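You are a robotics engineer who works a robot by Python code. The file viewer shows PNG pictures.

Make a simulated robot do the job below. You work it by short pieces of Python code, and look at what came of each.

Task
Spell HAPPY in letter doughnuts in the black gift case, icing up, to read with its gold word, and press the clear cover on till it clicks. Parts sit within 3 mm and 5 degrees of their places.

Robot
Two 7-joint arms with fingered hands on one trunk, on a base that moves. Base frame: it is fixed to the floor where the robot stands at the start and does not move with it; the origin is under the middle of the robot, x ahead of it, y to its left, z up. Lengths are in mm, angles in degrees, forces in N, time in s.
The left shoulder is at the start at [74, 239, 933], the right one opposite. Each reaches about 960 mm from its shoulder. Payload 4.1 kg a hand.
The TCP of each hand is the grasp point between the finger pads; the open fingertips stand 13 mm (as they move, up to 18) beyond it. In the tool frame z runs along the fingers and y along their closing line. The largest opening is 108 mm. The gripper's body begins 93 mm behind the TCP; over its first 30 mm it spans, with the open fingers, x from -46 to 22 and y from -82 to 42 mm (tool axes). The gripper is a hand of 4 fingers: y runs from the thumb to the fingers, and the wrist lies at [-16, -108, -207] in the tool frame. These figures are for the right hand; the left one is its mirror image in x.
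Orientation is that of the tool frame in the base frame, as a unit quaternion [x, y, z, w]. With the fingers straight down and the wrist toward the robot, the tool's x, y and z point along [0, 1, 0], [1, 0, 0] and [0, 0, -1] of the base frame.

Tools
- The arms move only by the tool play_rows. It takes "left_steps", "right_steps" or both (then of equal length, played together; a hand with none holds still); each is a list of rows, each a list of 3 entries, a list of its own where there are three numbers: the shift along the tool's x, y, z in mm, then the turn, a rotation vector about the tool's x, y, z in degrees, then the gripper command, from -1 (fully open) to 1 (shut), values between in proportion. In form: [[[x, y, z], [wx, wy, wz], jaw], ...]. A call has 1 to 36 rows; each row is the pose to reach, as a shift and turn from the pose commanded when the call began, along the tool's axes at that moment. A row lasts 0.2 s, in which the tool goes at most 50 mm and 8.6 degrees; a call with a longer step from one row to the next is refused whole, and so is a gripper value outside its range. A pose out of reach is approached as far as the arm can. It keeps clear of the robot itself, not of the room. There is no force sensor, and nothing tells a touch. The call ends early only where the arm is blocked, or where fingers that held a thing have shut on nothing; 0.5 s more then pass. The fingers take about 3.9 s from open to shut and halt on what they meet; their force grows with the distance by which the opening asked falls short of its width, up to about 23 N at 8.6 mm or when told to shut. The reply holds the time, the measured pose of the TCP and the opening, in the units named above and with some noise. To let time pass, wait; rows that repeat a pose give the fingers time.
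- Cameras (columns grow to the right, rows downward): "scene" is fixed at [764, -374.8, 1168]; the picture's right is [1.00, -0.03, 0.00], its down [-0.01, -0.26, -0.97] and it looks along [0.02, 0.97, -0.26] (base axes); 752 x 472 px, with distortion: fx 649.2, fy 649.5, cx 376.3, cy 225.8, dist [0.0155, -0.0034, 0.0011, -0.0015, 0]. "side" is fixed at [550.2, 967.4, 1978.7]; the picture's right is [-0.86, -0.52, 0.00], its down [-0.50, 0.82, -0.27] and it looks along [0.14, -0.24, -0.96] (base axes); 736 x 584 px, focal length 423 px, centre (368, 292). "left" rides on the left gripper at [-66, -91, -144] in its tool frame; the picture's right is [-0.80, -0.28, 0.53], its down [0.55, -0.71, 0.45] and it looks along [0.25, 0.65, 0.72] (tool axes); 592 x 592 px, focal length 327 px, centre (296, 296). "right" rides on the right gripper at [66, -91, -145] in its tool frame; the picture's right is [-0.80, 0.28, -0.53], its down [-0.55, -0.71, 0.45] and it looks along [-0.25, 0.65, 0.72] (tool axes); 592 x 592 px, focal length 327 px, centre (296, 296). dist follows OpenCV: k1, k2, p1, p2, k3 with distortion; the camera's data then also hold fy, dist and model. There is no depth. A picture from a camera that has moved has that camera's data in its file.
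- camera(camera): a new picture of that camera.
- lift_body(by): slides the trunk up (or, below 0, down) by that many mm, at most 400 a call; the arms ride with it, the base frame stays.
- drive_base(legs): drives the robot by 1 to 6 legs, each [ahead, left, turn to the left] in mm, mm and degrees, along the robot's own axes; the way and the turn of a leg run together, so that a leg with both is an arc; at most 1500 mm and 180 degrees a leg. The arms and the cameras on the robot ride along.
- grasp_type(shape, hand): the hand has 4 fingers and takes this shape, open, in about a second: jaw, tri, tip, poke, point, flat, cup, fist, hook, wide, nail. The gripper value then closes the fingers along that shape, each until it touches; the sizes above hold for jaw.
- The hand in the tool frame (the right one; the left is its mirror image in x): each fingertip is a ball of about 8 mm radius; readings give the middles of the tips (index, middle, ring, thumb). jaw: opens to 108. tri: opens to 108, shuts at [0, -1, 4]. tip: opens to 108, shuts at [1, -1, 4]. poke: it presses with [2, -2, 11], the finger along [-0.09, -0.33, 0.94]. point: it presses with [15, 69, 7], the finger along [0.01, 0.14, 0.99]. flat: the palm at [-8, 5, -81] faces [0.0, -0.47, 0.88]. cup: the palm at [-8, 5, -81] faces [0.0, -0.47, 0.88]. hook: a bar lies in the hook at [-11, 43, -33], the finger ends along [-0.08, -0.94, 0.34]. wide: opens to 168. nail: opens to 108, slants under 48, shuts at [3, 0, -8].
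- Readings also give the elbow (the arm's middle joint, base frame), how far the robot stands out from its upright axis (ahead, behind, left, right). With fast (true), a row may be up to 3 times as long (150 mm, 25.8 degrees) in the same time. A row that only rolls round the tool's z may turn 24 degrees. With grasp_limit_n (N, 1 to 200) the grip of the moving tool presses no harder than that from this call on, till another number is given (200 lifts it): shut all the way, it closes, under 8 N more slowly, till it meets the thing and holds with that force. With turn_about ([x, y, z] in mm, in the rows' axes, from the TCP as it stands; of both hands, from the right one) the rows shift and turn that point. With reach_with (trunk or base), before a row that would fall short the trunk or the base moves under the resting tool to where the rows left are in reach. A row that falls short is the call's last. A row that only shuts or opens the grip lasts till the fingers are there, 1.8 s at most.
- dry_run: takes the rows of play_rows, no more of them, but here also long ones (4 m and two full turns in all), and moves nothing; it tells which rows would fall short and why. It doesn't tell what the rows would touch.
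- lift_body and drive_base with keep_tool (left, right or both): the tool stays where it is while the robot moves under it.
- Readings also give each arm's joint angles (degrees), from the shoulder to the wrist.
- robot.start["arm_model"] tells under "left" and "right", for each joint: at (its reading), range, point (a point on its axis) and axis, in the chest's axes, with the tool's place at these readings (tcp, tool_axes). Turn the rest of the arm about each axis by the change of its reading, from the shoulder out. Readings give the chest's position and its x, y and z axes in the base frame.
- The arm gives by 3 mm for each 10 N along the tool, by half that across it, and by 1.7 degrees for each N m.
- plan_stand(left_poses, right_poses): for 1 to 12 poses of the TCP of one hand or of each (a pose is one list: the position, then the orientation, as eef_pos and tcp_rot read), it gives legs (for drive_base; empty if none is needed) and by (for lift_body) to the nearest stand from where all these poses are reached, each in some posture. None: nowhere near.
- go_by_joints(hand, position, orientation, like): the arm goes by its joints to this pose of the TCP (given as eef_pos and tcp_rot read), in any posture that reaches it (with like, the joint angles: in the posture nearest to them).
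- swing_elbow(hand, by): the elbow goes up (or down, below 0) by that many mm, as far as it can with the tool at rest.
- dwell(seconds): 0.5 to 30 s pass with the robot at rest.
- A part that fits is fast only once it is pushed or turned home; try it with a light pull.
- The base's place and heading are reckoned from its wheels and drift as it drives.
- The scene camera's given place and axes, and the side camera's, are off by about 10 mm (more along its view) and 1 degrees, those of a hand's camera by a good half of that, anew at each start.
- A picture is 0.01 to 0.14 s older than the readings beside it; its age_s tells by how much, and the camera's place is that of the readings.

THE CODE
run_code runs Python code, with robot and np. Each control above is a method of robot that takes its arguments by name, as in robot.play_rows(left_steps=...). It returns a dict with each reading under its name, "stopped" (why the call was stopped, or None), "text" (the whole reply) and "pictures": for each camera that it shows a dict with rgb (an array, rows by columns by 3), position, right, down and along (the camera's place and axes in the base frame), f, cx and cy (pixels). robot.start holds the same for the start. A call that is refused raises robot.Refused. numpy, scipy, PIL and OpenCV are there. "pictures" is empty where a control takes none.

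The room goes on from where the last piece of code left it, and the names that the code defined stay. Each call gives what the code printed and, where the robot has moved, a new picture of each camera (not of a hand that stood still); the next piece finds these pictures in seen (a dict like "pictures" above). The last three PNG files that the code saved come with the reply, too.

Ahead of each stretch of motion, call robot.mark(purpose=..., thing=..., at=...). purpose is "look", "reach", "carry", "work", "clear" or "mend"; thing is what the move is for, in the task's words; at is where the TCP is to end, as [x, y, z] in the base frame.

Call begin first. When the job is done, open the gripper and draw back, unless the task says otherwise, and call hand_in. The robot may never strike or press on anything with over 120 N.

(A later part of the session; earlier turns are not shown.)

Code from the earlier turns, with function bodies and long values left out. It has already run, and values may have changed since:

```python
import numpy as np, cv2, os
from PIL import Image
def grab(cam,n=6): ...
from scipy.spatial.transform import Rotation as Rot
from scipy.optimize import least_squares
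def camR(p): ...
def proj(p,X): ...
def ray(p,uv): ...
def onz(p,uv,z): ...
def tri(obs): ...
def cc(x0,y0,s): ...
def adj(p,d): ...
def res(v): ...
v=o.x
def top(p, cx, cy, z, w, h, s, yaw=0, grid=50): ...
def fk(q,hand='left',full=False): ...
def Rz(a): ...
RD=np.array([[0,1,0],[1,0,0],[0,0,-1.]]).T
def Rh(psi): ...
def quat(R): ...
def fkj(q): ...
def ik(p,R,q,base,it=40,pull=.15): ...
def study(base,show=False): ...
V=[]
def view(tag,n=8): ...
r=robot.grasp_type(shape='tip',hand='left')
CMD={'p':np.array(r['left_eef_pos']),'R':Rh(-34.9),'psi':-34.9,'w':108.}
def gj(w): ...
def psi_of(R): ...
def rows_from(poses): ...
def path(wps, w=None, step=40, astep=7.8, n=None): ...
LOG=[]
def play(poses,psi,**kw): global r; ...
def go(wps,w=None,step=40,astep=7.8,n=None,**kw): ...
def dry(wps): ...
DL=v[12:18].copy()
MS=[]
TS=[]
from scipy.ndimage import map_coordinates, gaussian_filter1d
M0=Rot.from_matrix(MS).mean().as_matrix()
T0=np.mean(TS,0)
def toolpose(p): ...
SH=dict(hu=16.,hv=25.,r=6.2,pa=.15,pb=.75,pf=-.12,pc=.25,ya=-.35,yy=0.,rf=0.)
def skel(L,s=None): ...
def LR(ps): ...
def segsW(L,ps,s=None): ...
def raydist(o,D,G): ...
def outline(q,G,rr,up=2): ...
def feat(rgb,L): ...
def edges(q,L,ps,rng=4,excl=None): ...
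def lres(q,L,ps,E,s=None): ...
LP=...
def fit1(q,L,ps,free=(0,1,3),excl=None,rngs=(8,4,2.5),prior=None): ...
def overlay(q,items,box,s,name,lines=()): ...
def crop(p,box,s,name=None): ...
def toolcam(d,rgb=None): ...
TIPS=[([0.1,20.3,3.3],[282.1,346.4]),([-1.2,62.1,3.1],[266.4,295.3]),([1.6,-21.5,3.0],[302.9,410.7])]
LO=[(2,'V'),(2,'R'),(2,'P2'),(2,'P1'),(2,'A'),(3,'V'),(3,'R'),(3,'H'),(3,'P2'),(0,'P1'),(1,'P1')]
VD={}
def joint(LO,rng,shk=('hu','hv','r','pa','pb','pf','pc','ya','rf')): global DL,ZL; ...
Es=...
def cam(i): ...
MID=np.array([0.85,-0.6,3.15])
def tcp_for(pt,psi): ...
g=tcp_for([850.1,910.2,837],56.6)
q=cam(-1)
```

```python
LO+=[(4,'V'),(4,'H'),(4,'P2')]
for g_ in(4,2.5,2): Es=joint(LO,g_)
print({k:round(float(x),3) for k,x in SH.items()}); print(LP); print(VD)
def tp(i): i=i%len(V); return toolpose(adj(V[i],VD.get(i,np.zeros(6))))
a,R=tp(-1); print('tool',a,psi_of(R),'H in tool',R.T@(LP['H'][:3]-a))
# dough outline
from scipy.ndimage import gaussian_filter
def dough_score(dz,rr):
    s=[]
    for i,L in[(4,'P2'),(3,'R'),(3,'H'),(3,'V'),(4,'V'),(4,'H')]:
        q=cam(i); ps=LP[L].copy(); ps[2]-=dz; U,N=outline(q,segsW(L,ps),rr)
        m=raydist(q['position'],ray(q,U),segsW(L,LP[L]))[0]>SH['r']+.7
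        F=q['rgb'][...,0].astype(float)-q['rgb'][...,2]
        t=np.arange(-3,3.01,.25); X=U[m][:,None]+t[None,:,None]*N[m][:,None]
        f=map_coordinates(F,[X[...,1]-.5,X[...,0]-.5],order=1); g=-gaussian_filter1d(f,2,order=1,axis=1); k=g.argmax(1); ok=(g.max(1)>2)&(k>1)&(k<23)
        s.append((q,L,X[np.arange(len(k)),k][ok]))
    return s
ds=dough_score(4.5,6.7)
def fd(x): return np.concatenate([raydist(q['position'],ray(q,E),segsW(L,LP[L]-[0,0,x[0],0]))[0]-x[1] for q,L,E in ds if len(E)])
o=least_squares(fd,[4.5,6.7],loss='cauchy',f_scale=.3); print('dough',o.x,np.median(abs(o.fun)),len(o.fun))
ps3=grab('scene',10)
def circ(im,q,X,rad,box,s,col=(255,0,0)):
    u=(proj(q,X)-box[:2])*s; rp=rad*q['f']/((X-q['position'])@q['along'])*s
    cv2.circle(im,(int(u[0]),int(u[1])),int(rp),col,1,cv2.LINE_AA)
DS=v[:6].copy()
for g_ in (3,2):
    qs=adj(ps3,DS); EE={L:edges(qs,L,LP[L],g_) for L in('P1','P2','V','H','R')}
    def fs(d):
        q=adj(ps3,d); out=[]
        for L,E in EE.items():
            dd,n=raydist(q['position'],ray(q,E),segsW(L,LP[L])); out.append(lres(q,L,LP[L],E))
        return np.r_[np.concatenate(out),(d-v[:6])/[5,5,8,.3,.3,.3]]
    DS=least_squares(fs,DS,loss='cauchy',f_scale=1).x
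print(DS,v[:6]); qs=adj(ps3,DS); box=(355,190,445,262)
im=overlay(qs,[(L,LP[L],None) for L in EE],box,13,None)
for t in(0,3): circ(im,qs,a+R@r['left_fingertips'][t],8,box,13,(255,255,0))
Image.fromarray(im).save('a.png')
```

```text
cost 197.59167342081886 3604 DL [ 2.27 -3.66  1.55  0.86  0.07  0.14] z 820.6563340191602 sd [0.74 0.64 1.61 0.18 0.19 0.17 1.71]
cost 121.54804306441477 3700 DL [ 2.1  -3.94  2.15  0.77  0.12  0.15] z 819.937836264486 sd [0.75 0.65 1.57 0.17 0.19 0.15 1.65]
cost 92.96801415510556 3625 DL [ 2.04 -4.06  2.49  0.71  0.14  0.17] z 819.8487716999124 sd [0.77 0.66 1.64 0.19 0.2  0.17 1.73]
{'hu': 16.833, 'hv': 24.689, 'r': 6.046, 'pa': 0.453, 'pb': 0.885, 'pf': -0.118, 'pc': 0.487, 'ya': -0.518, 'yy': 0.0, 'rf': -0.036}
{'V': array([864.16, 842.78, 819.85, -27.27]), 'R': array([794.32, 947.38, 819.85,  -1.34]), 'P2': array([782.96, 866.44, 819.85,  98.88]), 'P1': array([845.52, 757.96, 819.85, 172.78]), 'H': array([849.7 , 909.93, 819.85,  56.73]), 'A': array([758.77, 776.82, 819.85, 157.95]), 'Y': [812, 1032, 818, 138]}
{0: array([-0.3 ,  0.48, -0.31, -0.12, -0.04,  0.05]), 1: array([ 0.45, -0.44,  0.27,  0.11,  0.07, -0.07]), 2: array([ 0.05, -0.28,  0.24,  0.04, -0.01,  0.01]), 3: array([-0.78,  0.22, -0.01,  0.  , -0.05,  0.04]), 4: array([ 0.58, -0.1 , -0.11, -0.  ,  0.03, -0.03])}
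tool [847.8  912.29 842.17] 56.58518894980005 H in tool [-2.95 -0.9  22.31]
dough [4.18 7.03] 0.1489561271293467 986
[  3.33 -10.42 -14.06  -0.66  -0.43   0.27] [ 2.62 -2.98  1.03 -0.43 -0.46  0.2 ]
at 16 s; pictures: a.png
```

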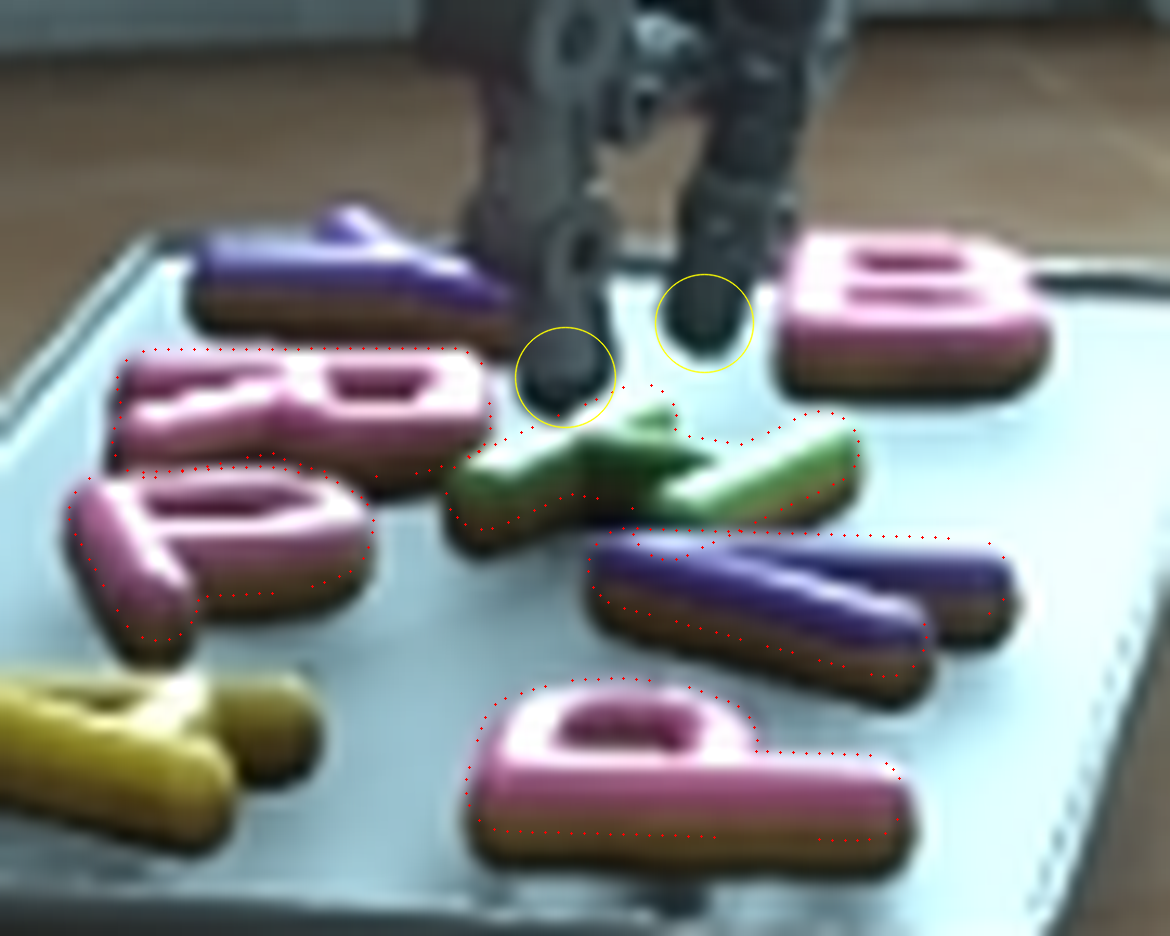

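```python
print(toolpose(V[4])[0])
d=Rh(56.6)@np.array([-3.4,-0.2,0]); c=CMD['p']+d
go([(c[0],c[1],c[2]-5,56.7),(c[0],c[1],c[2]-20.5,56.7)],step=8)
p=view('at_H')
def intool(p,L,guess,free=(0,1,2,3),rngs=(6,3,2),excl=None,prior=None):
    # letter pose in a level frame at the TCP (x = tool y, y = tool x, z up)
    t=toolcam(DL); q=dict(t,rgb=p['rgb'])
    for k in('position','right','down','along'): q[k]=RD@t[k]
    ps,E,e=fit1(q,L,guess,free,excl,rngs,prior); return ps,E,e,q
ps,E,e,q=intool(p,'H',[-.6,.8,-2,0]); print(ps,len(E),e,toolpose(p)[0])
im=overlay(q,[('H',ps,E)],(225,285,385,465),6,None)
for t in(0,3): circ(im,q,RD@r['left_fingertips'][t],8,(225,285),6,(255,255,0))
Image.fromarray(im).save('a.png')
crop(grab('scene',8),(355,190,445,262),13,'b.png')
```

```text
[847.39 912.81 842.42]
rows 5 stopped None pos [851.4, 907.0, 821.2] err [-2.47 -1.19  1.55] [-0.01  0.36 -0.31] w 26.3 
 tips [[0.1, 20.3, 3.3], [9.8, -3.2, -49.7], [27.0, -8.4, -59.8], [1.6, -21.5, 3.0]] q [-9.7, 35.7, 30.7, 83.0, 3.1, -75.3, 63.0] chest [149.4, 401.1, 1302.9]
[-0.61  1.7  -1.28  0.23] 272 0.2855650358717323 [852.26 908.65 819.53]
at 18 s; pictures: scene, left, side, a.png, b.png
```

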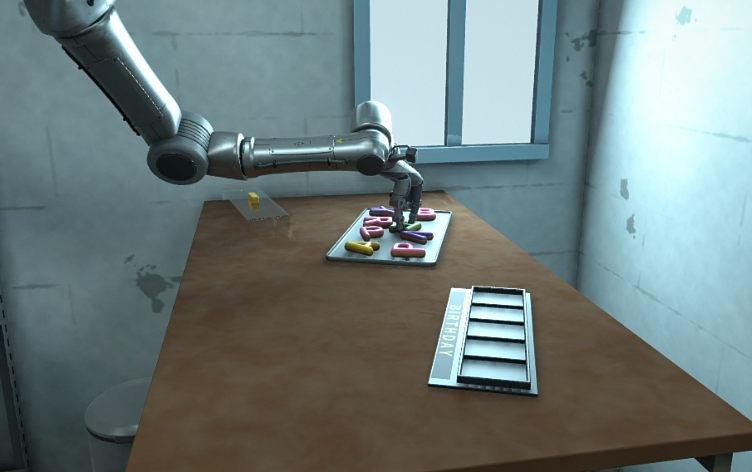

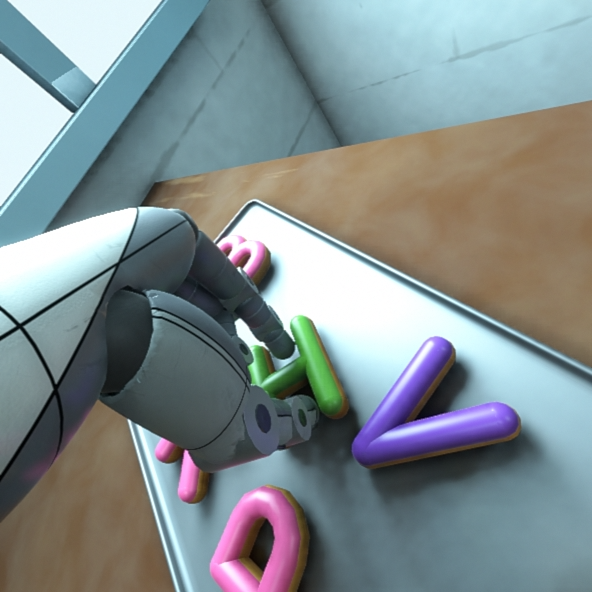

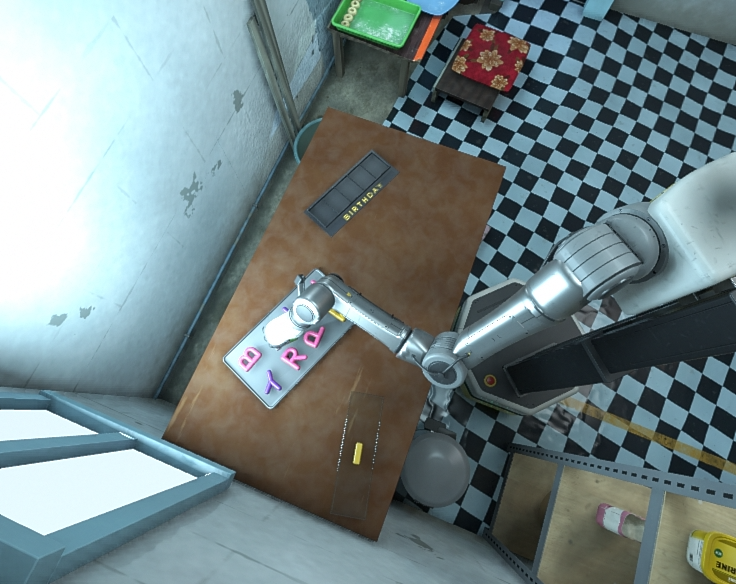

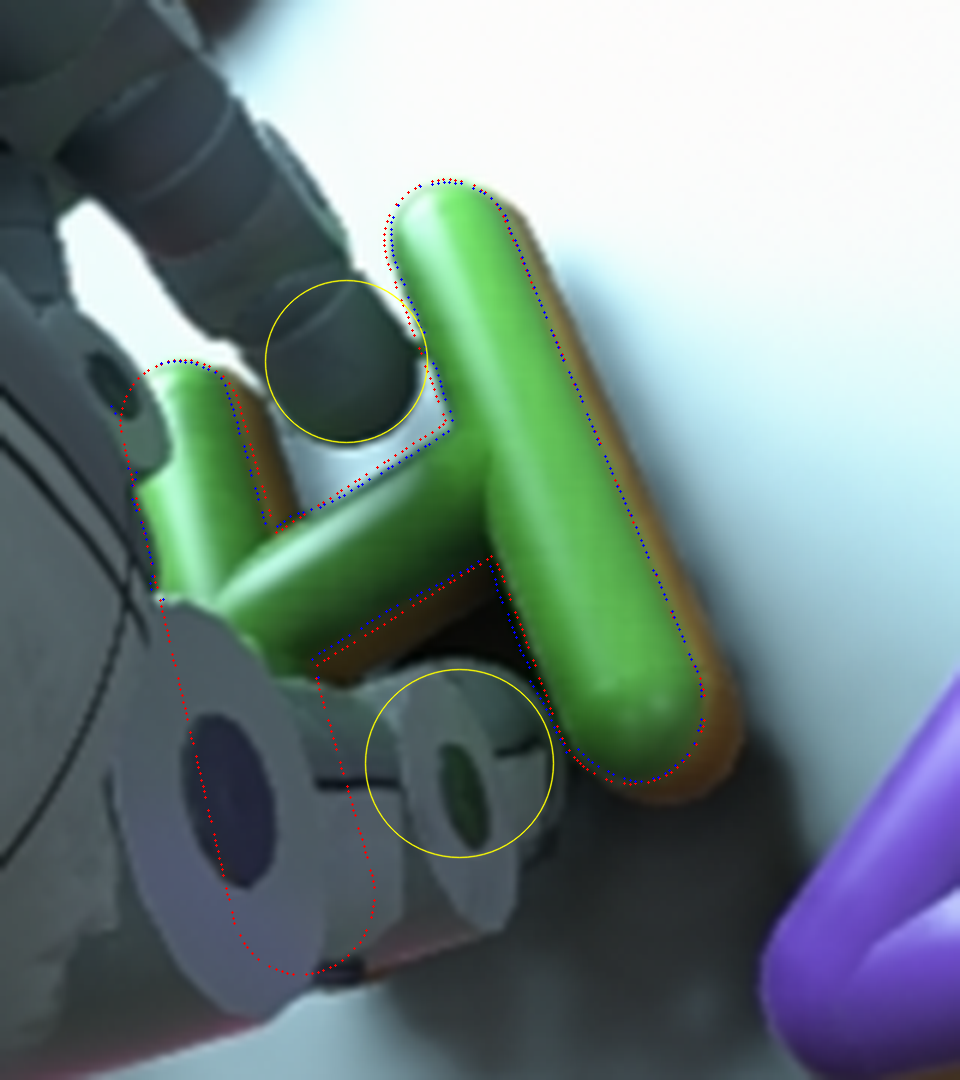

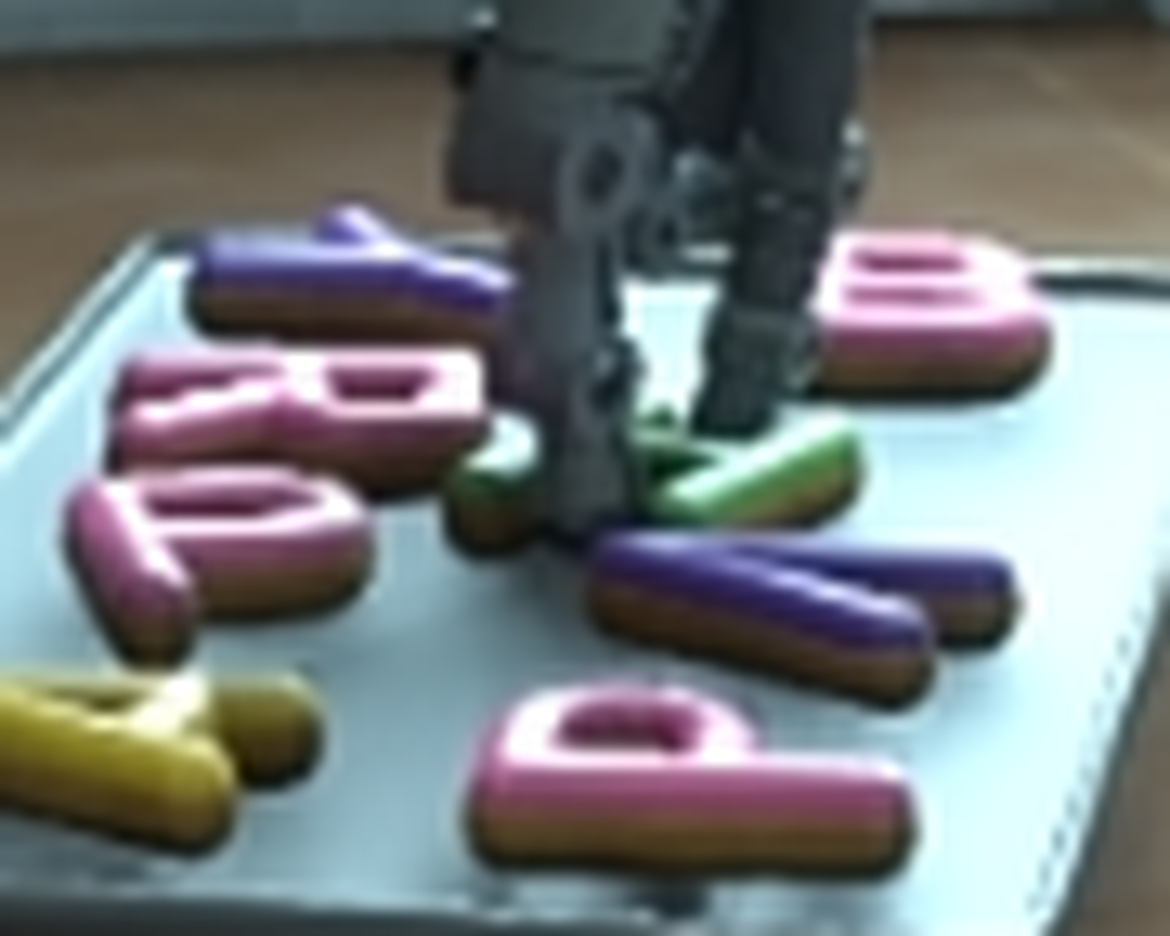

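```python
def grip(w,n=1,**kw): return play([(CMD['p'],CMD['R'],w)]*n,CMD['psi'],**kw)
grip(0,1,grasp_limit_n=6); print(r['t'])
def look(tag,L,guess,box=(205,275,395,475),s=5,free=(0,1,2,3),name='a.png',**kw):
    p=view(tag); p['cmd']=dict(CMD)
    ps,E,e,q=intool(p,L,guess,free,**kw); print(tag,len(V)-1,'in tool',ps,len(E),round(e,2),'tool',toolpose(p)[0])
    im=overlay(q,[(L,ps,E)],box,s,None)
    for t in(0,3): circ(im,q,RD@r['left_fingertips'][t],8,box,s,(255,255,0))
    Image.fromarray(im).save(name); return ps
for i,l in zip((2,3,4,5),LOG): V[i]['cmd']=l[0]
ph=look('grip_H','H',ps)
```

```text
rows 1 stopped None pos [851.6, 907.0, 821.4] err [-2.27 -1.19  1.75] [ 0.1   0.33 -0.31] w 11.1 
 tips [[-1.3, 12.0, 3.6], [9.0, -4.5, -55.1], [27.4, -8.3, -64.0], [0.0, -12.9, 2.6]] q [-9.7, 35.7, 30.7, 83.0, 3.1, -75.3, 63.0] chest [149.5, 401.2, 1302.9]
19.3
grip_H 6 in tool [-1.63  0.7  -1.78 -0.58] 244 0.27 tool [852.42 908.7  819.76]
at 19 s; pictures: scene, left, side, a.png
```

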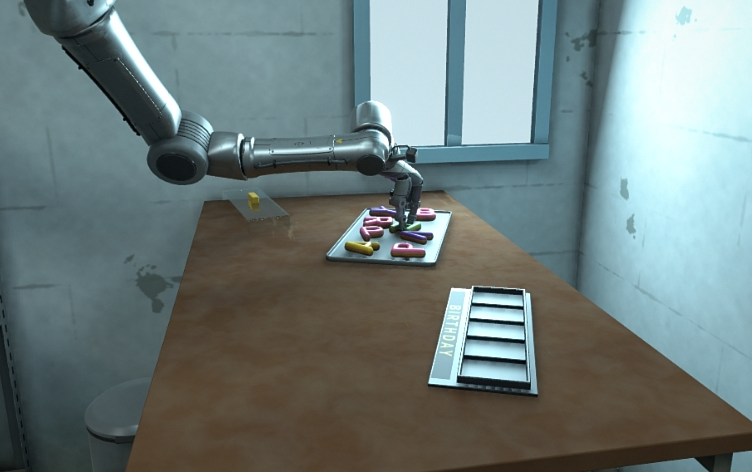

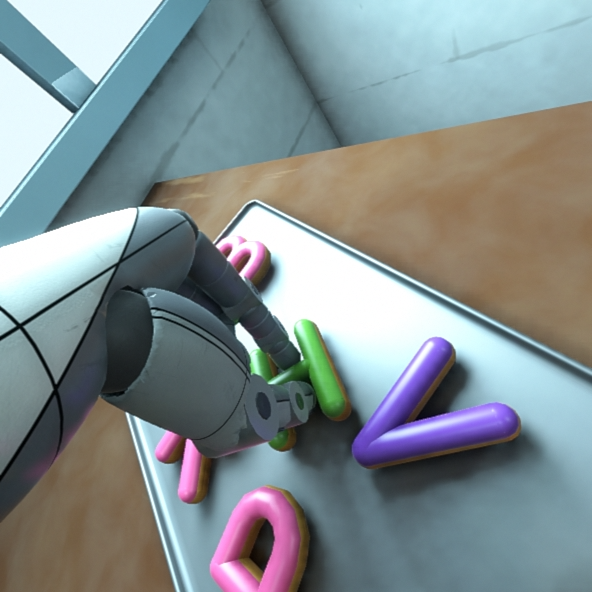

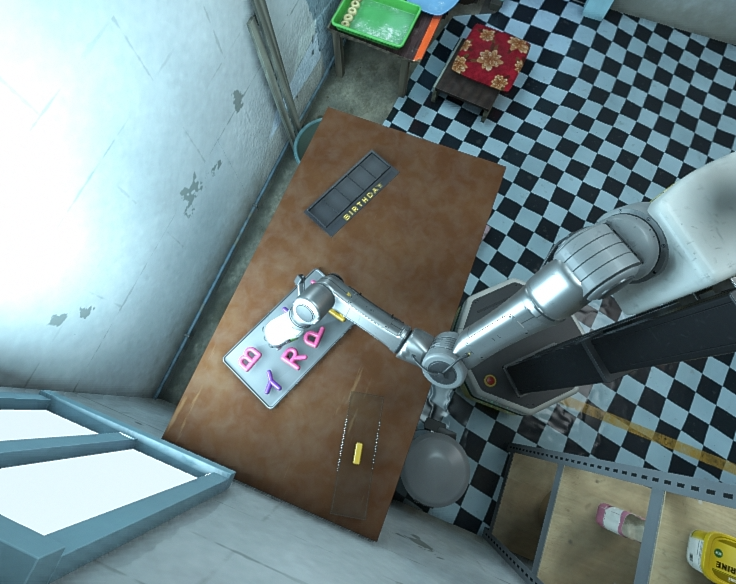

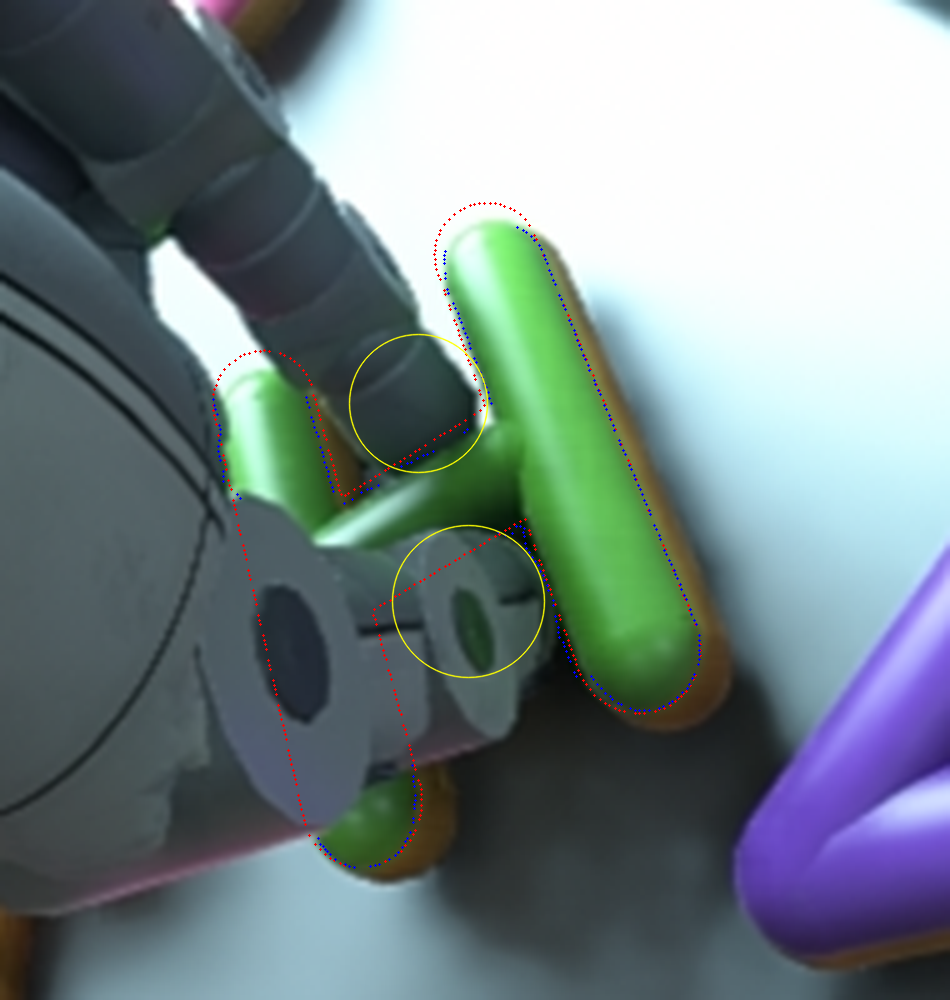

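```python
for i in(5,6):
    ps,E,e,q=intool(V[i],'H',[-1.5,1,-2,0,0,0],free=range(6),rngs=(8,6,4,3,2)); print(i,ps,len(E),e)
overlay(q,[('H',ps,E)],(205,275,395,475),5,'a.png')
crop(grab('scene',8),(355,190,445,262),13,'b.png')
```

```text
5 [-0.05  2.05 -1.81  0.23 -0.48  2.84] 282 0.12314615659860406
6 [-3.    0.71 -1.05  1.14 -5.42  3.03] 265 0.12047958915298373
at 19 s; pictures: a.png, b.png
```

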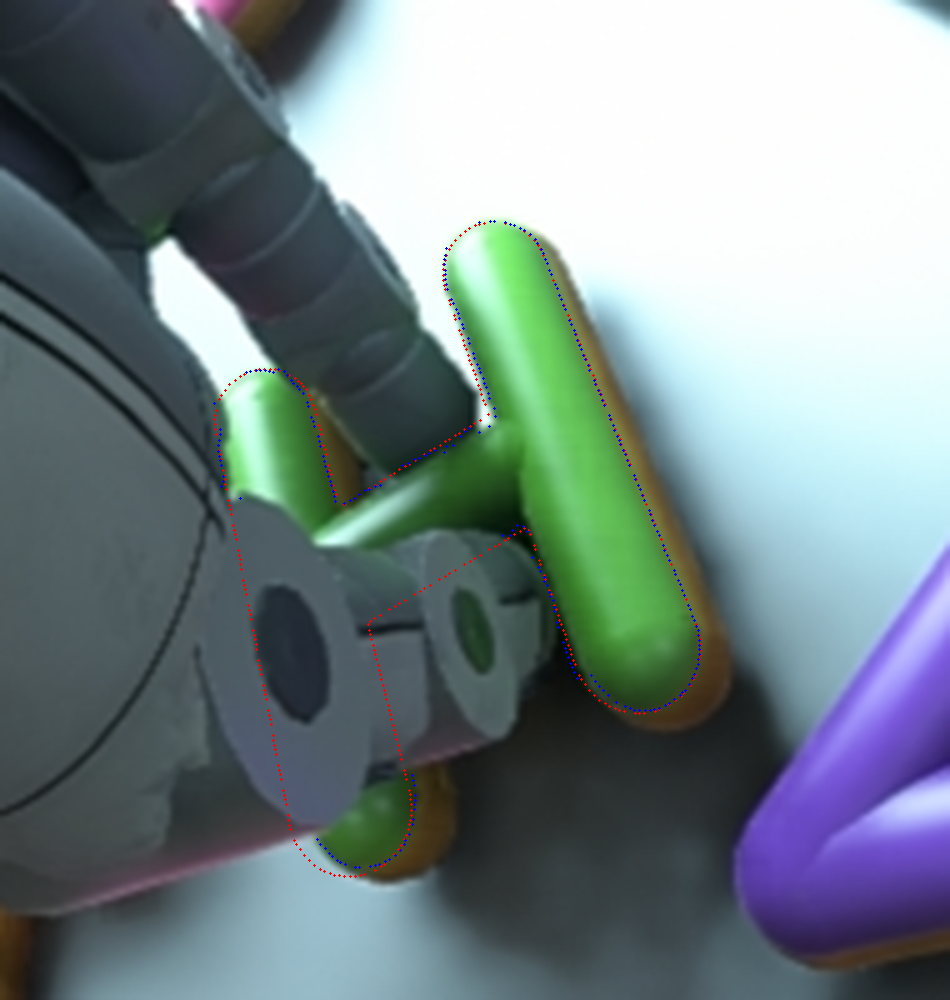

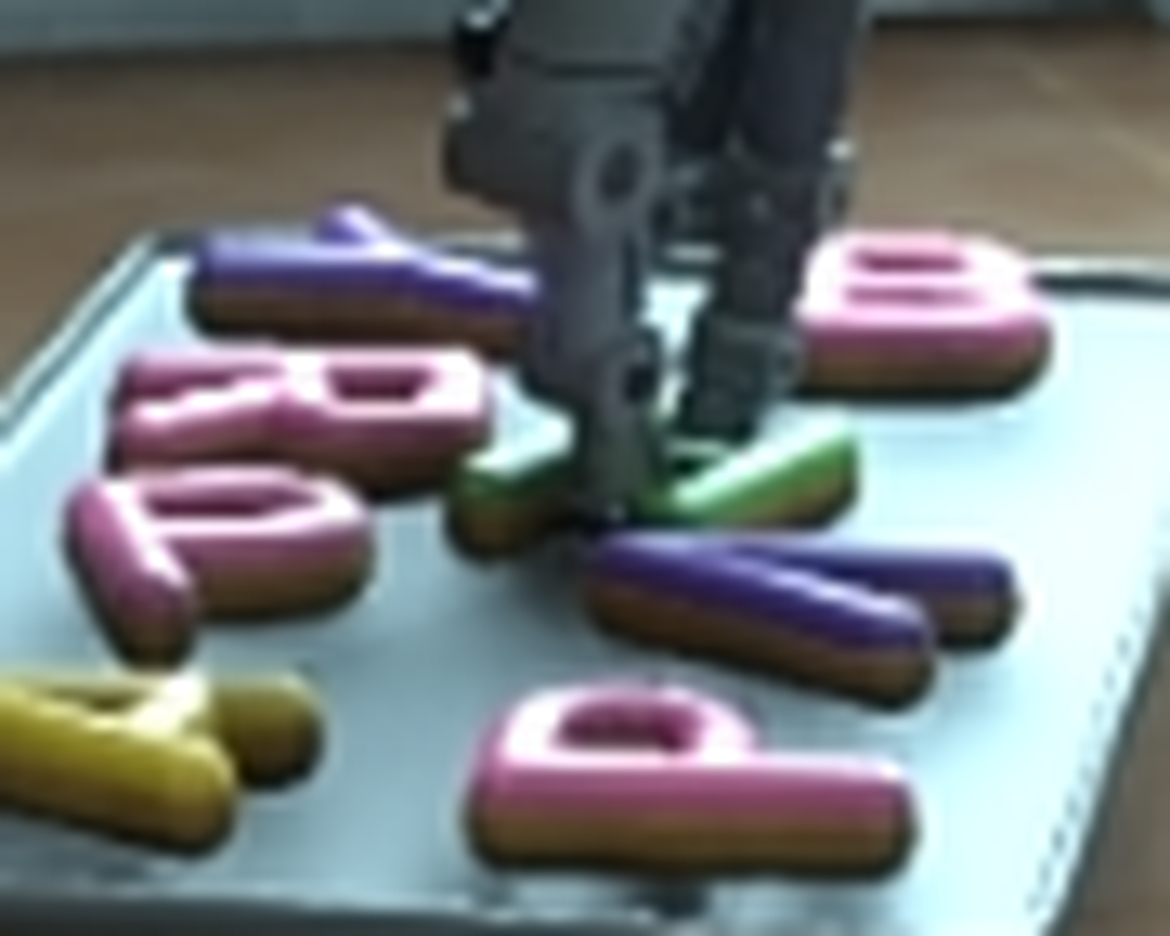

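```python
c0=cc(295,195,5); q=cam(0)
W=onz(q,np.array([c0(85,772),c0(247,920),c0(860,150),c0(637,88)]),818); print(W,W.mean(0))
print(onz(q,np.array([c0(63,790),c0(328,1033),c0(1001,177),c0(643,69)]),808))
u=(W[2]+W[3]-W[0]-W[1])/2; yawc=np.degrees(np.arctan2(u[1],u[0]))+90; print(np.linalg.norm(u),np.linalg.norm(W[0]-W[1]),yawc)
c1=W.mean(0)-2*57*u/np.linalg.norm(u); print(c1)
robot.mark(purpose='carry',thing='letter doughnut H',at=[float(c1[0]),float(c1[1]),821])
c=CMD['p'].copy()
lift=[(c+[0,0,z],CMD['R'],0) for z in(4,12,24)]
sv=dict(CMD); CMD['p']=c+[0,0,24]
ps_,psi=path([(c[0]+5,c[1]-12,c[2]+52,53),(c1[0]-25,c1[1]+75,878,yawc+8),(c1[0]+3,c1[1],858,yawc)],step=36)
CMD.update(sv); play(lift+ps_,psi)
ph=look('over_c1','H',[-3,.7,-1,1,-4,2],free=range(6),rngs=(8,6,4,3,2))
```

```text
[[1007.26  557.8   818.  ]
 [ 932.76  574.65  818.  ]
 [ 870.34  298.05  818.  ]
 [ 944.23  283.47  818.  ]] [938.65 428.49 818.  ]
[[1018.9   565.43  808.  ]
 [ 900.74  590.86  808.  ]
 [ 835.29  295.18  808.  ]
 [ 951.33  268.6   808.  ]]
282.5154367337911 76.38865455415221 -12.82845755581208
[963.96 539.65 818.  ]
rows 17 stopped None pos [967.7, 540.9, 858.4] err [0.74 1.25 0.4 ] [-0.21  0.27 -0.25] w 7.9 
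 tips [[-1.3, 10.5, 4.1], [8.4, -2.6, -64.0], [27.0, -4.1, -71.0], [-0.2, -11.9, 2.6]] q [8.3, 40.5, 1.7, 91.1, 25.2, -66.0, 25.9] chest [150.3, 399.8, 1302.7]
over_c1 7 in tool [-3.06  0.91 -2.44  4.08 -6.16  5.34] 221 0.1 tool [966.27 540.24 860.02]
at 23 s; pictures: scene, left, side, a.png
```

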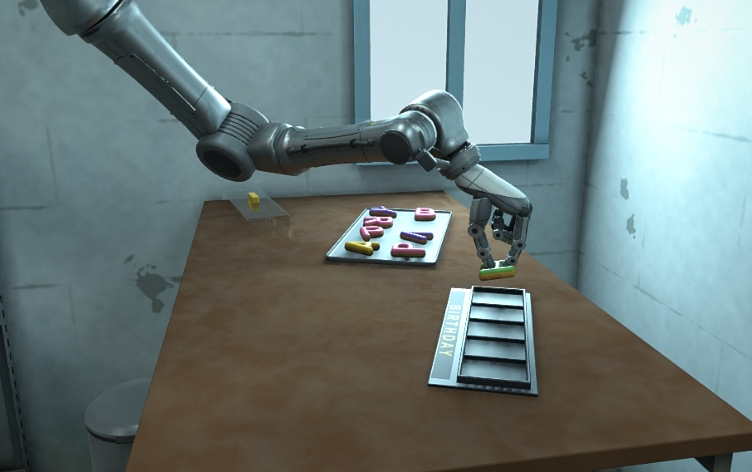

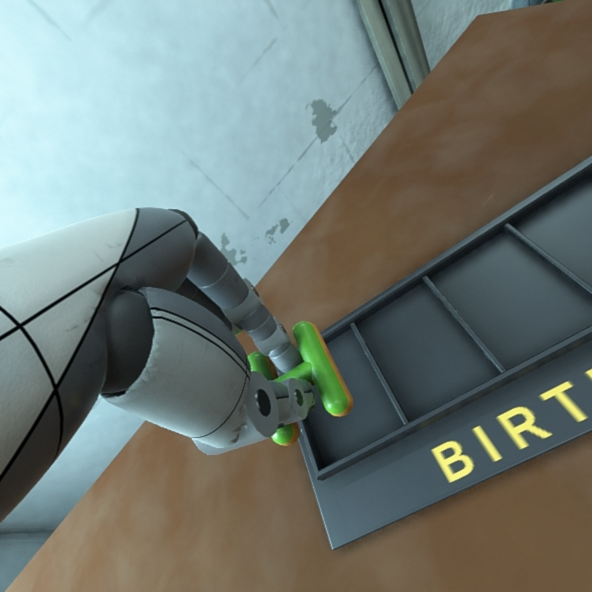

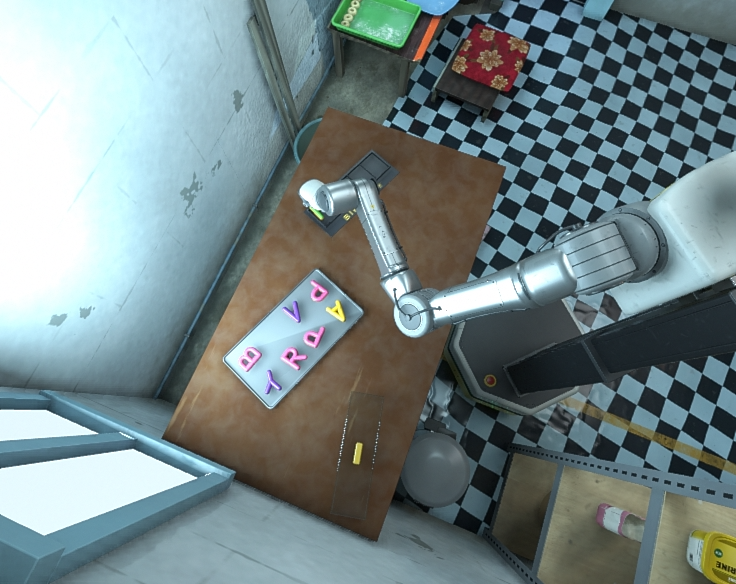

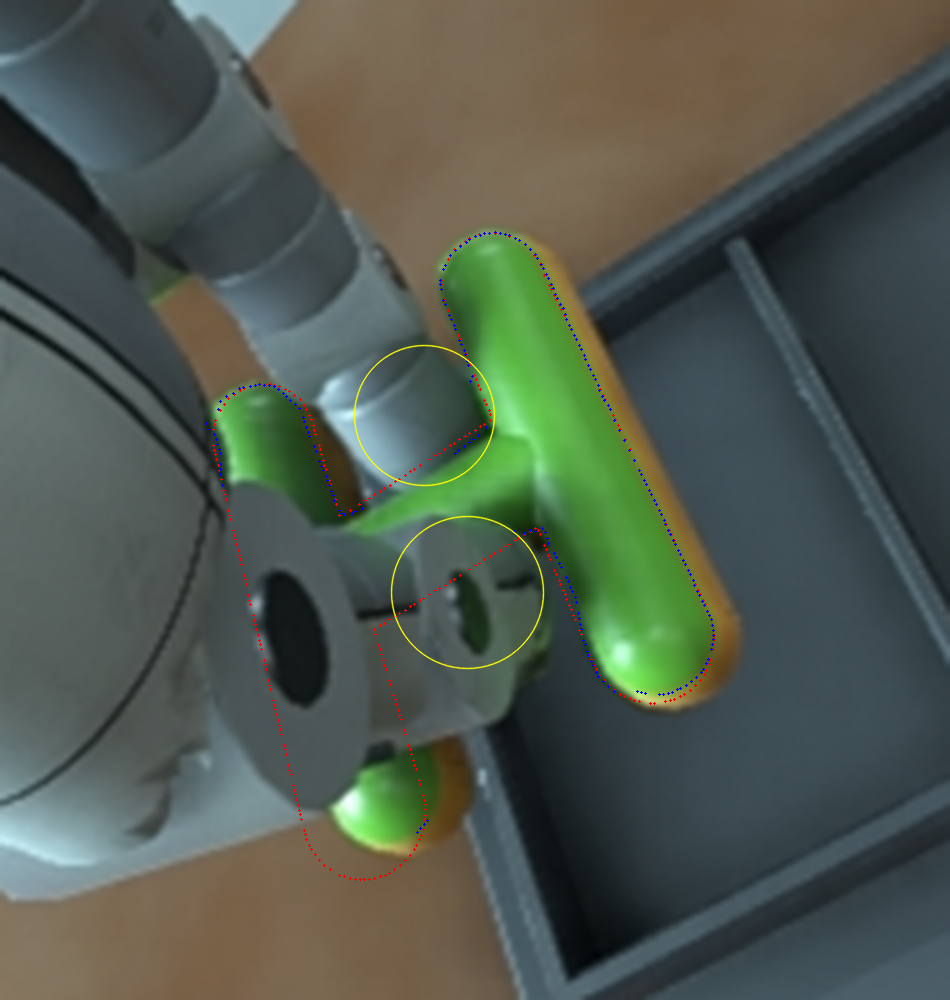

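```python
p=V[7]
for gs in([-1,2,-5,4,5,0],[0,3,-8,4,10,0],[0,3,-8,4,10,-5],[-1,2,-5,4,5,-5]):
    ps,E,e,q=intool(p,'H',gs,free=range(6),rngs=(10,8,6,4,3,2)); print(ps,len(E),e)
overlay(q,[('H',ps,E)],(205,275,395,475),5,'a.png')
sc7=seen['scene']; crop(sc7,(450,215,550,315),10,'b.png')
def gam(p,g=.6): return dict(p,rgb=(255*(p['rgb']/255.)**g).astype(np.uint8))
crop(np.clip(p['rgb']*2.2,0,255).astype(np.uint8),(282,140,592,560),3.2,'c.png')
```

```text
[ 1.25  3.44 -9.8   3.9  -1.65  6.07] 225 0.20581374082417092
[-3.15  0.85 -2.25  4.1  -6.3   5.39] 226 0.1117273973798496
[-2.94  0.96 -2.59  4.13 -6.14  5.34] 222 0.15222921733224526
[-2.83  1.04 -2.83  4.08 -5.94  5.29] 220 0.14975201712831732
at 23 s; pictures: a.png, b.png, c.png
```

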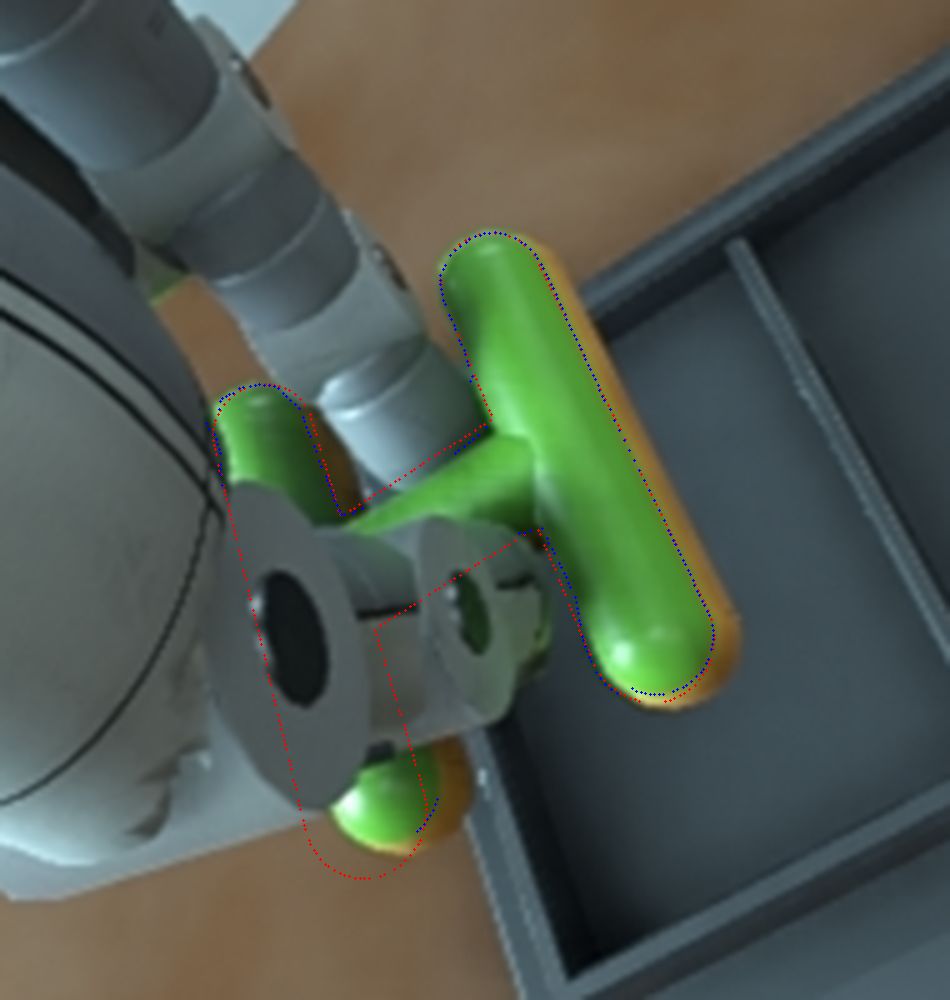

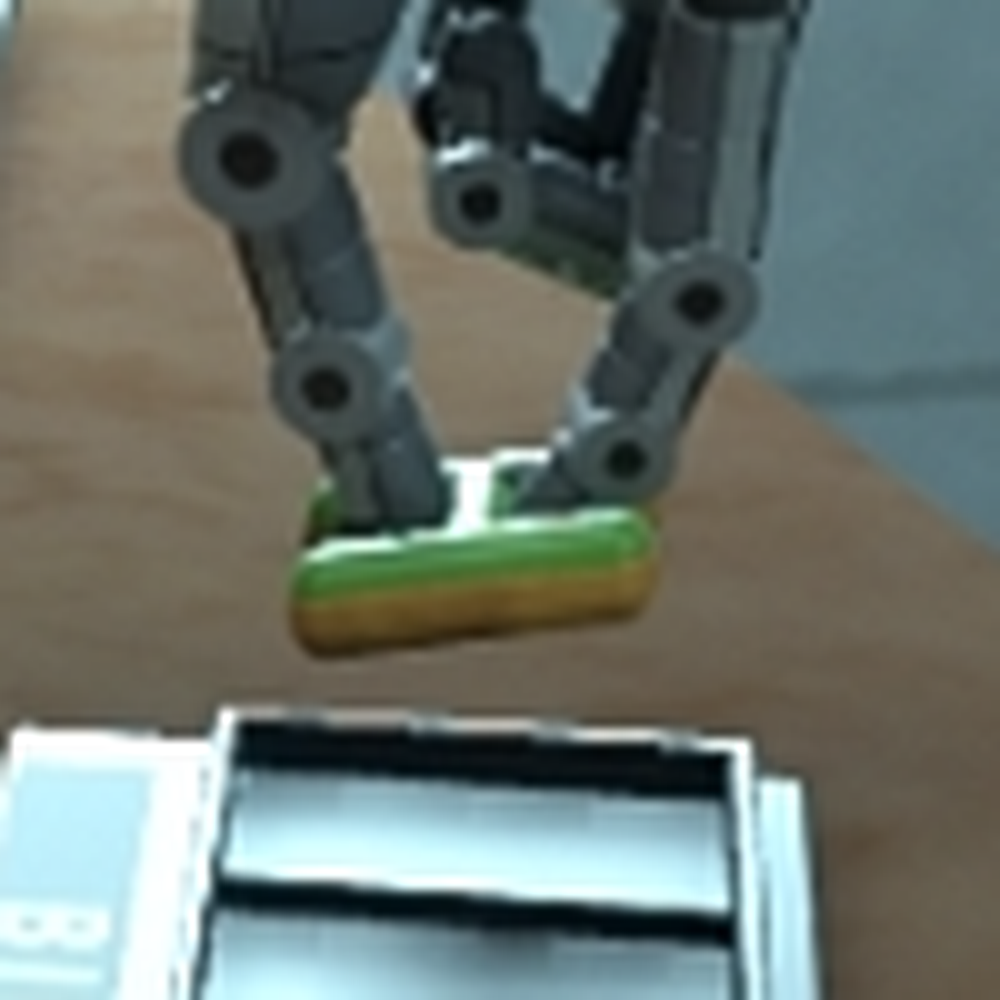

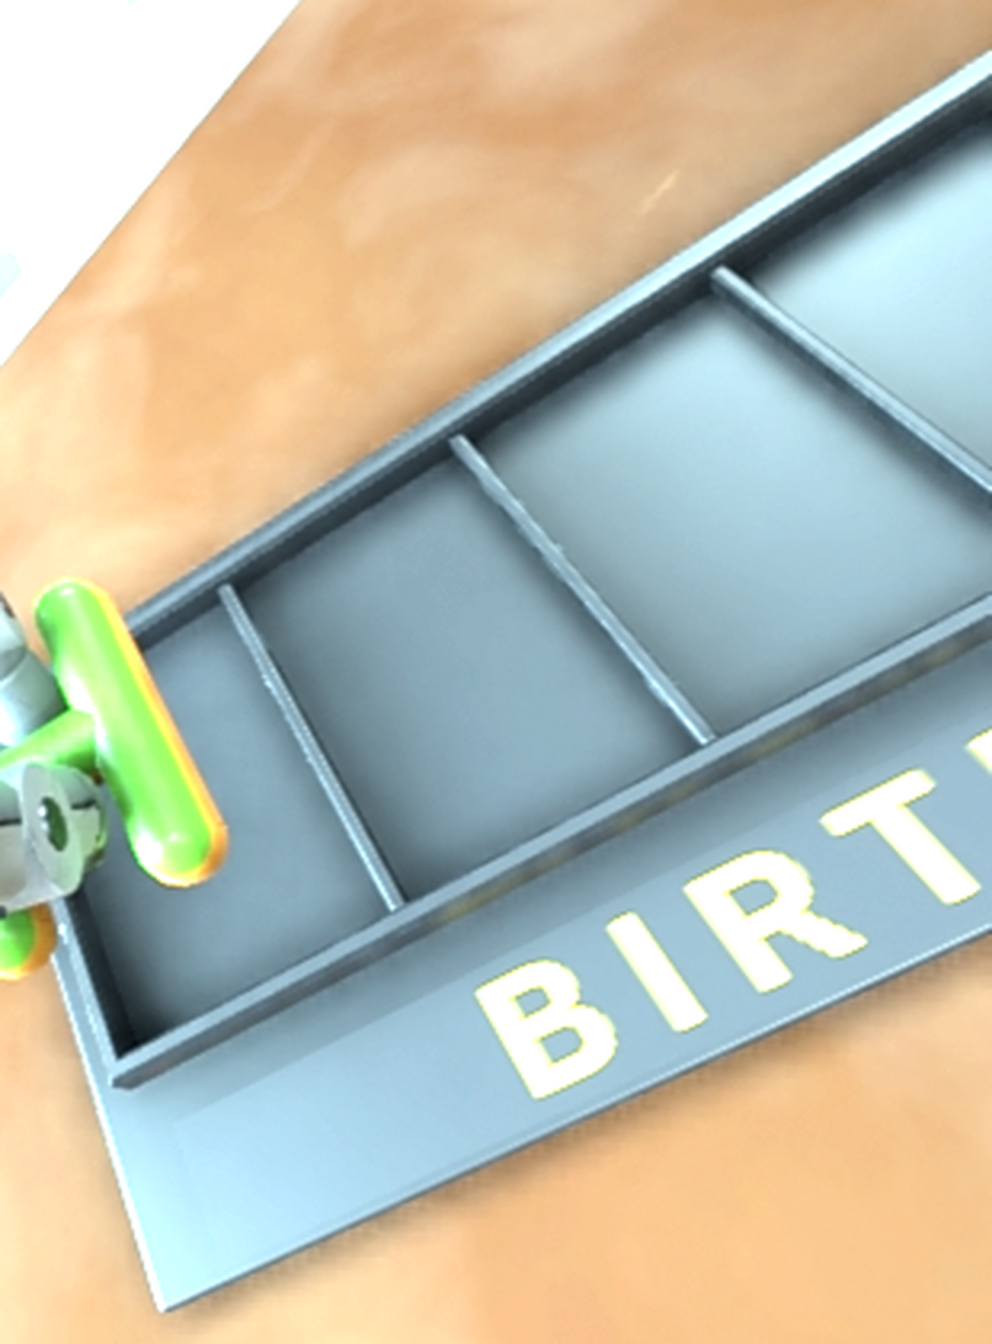

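```python
CS=dict(pitch=56.5,hv=36.,wt=3.,wh=10.,dt=2.5,dh=6.,pm=11.,pn=34.,pf=11.)
CP=np.array([938.6,428.5,808,-12.8])
def case_lines(s):
    hu=2.5*s['pitch']-s['dt']/2;hv=s['hv'];t=s['wt'];h=s['wh'];L={}
    def rect(n,a,b0,b1,z):
        L[n+'N']=[(-a,b0,z),(a,b0,z)];L[n+'F']=[(-a,b1,z),(a,b1,z)];L[n+'L']=[(-a,b0,z),(-a,b1,z)];L[n+'R']=[(a,b0,z),(a,b1,z)]
    rect('it',hu,-hv,hv,h);rect('ot',hu+t,-hv-t,hv+t,h);rect('ib',hu,-hv,hv,0);rect('ob',hu+t,-hv-t,hv+t,0);rect('pl',hu+t+s['pm'],-hv-t-s['pn'],hv+t+s['pf'],0)
    rect('mt',hu+t/2,-hv-t/2,hv+t/2,h)
    for k in range(4):
        for n,o in(('l',-.5),('c',0),('r',.5)):
            x=(k-1.5)*s['pitch']+o*s['dt']; L['d%d%s'%(k+1,n)]=[(x,-hv,s['dh']),(x,hv,s['dh'])]
    return {k:np.array(x,float) for k,x in L.items()}
def caseW(cp,s=None):
    R=LR(cp); return {k:x@R.T+cp[:3] for k,x in case_lines(s or CS).items()}
def linres(q,seg,U):
    a,b=proj(q,seg); d=(b-a)/np.linalg.norm(b-a); return (np.atleast_2d(U)-a)@[-d[1],d[0]]
c7=cc(282,140,3.2)
PT=[(7,'plN',0,c7(165,1308)),(7,'itN',0,c7(118,1058)),(7,'otN',0,c7(113,1082)),(7,'obN',0,c7(128,1088)),(7,'d1c',1,c7(224,588)),(7,'d2c',1,c7(455,437)),(7,'d3c',1,c7(720,270)),
 (0,'plN',0,c0(328,1031)),(0,'plF',0,c0(63,790)),(0,'plN',1,c0(1001,177)),(0,'plF',1,c0(643,69)),(0,'mtF',0,c0(85,772)),(0,'mtN',0,c0(247,920)),(0,'mtN',1,c0(860,150)),(0,'d1c',1,c0(210,637)),(0,'d2c',1,c0(320,497)),(0,'d3c',1,c0(427,362)),(0,'d4c',1,c0(535,227))]
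PL=[(7,'d1c',c7(396,906)),(7,'d2c',c7(708,738)),(7,'itN',c7(396,906)),(7,'itN',c7(708,738)),(7,'itN',c7(992,591)),(7,'d3c',c7(992,481)),(7,'plN',c7(992,920)),(7,'itF',c7(992,76)),(7,'ibF',c7(992,117))]
ck=list(CS)
def fc(x):
    s=dict(zip(ck,x[4:13])); W=caseW(x[:4],s); Q={0:adj(cam(0),x[13:19]),7:cam(7)}
    return np.concatenate([proj(Q[i],W[n][e])-u for i,n,e,u in PT]+[linres(Q[i],W[n],u) for i,n,u in PL]+[x[13:19]/[1.5,1.5,1.5,.15,.15,.15]*.5,(x[4:13]-[CS[k] for k in ck])/5])
o=least_squares(fc,np.r_[CP,[CS[k] for k in ck],np.zeros(6)]); print(o.cost,o.x[:4],dict(zip(ck,o.x[4:13].round(2))),o.x[13:]); CP=o.x[:4]; CS.update(zip(ck,o.x[4:13]))
def bright(q,g=2.2): return dict(q,rgb=np.clip(q['rgb']*g,0,255).astype(np.uint8))
def clines(cp): return [x for k,x in caseW(cp).items() if k[:2] in('it','ot','pl') or k[0]=='d' and k[2]!='c' or k in('ibF','ibL','obN')]
overlay(bright(cam(7)),[],(282,140,592,560),3.2,'a.png',clines(CP))
ch=cc(205,275,5); cs=cc(450,215,10)
ends=np.array([[1,1,0],[1,-1,0],[-1,1,0],[-1,-1,0]])*[SH['hu'],SH['hv'],0]
uv=np.array([ch(494,285),ch(655,635),ch(262,435),ch(385,795)])
o=least_squares(lambda x:(proj(q,ends@LR(x).T+x[:3])-uv).ravel(),[0,3,-8,4,10,0]); print(o.x,o.fun)
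ps,E,e,q=intool(V[7],'H',o.x,free=range(6),rngs=(3,2,2)); print(ps,len(E),e)
overlay(q,[('H',ps,E)],(205,275,395,475),5,'b.png')
```

```text
8.033557236926166 [938.58 424.09 806.94 -12.57] {'pitch': np.float64(56.38), 'hv': np.float64(36.61), 'wt': np.float64(3.22), 'wh': np.float64(9.33), 'dt': np.float64(-1.27), 'dh': np.float64(6.05), 'pm': np.float64(7.53), 'pn': np.float64(31.61), 'pf': np.float64(8.06)} [ 0.46 -1.12 -0.28  0.08  0.11 -0.1 ]
[  1.22   3.66 -10.14   4.3   -1.89   7.39] [-0.77  0.67  0.37 -0.37  0.69 -0.85 -0.3   0.52]
[-3.23  0.8  -2.01  4.13 -6.4   5.71] 226 0.09308933239433603
at 23 s; pictures: a.png, b.png
```

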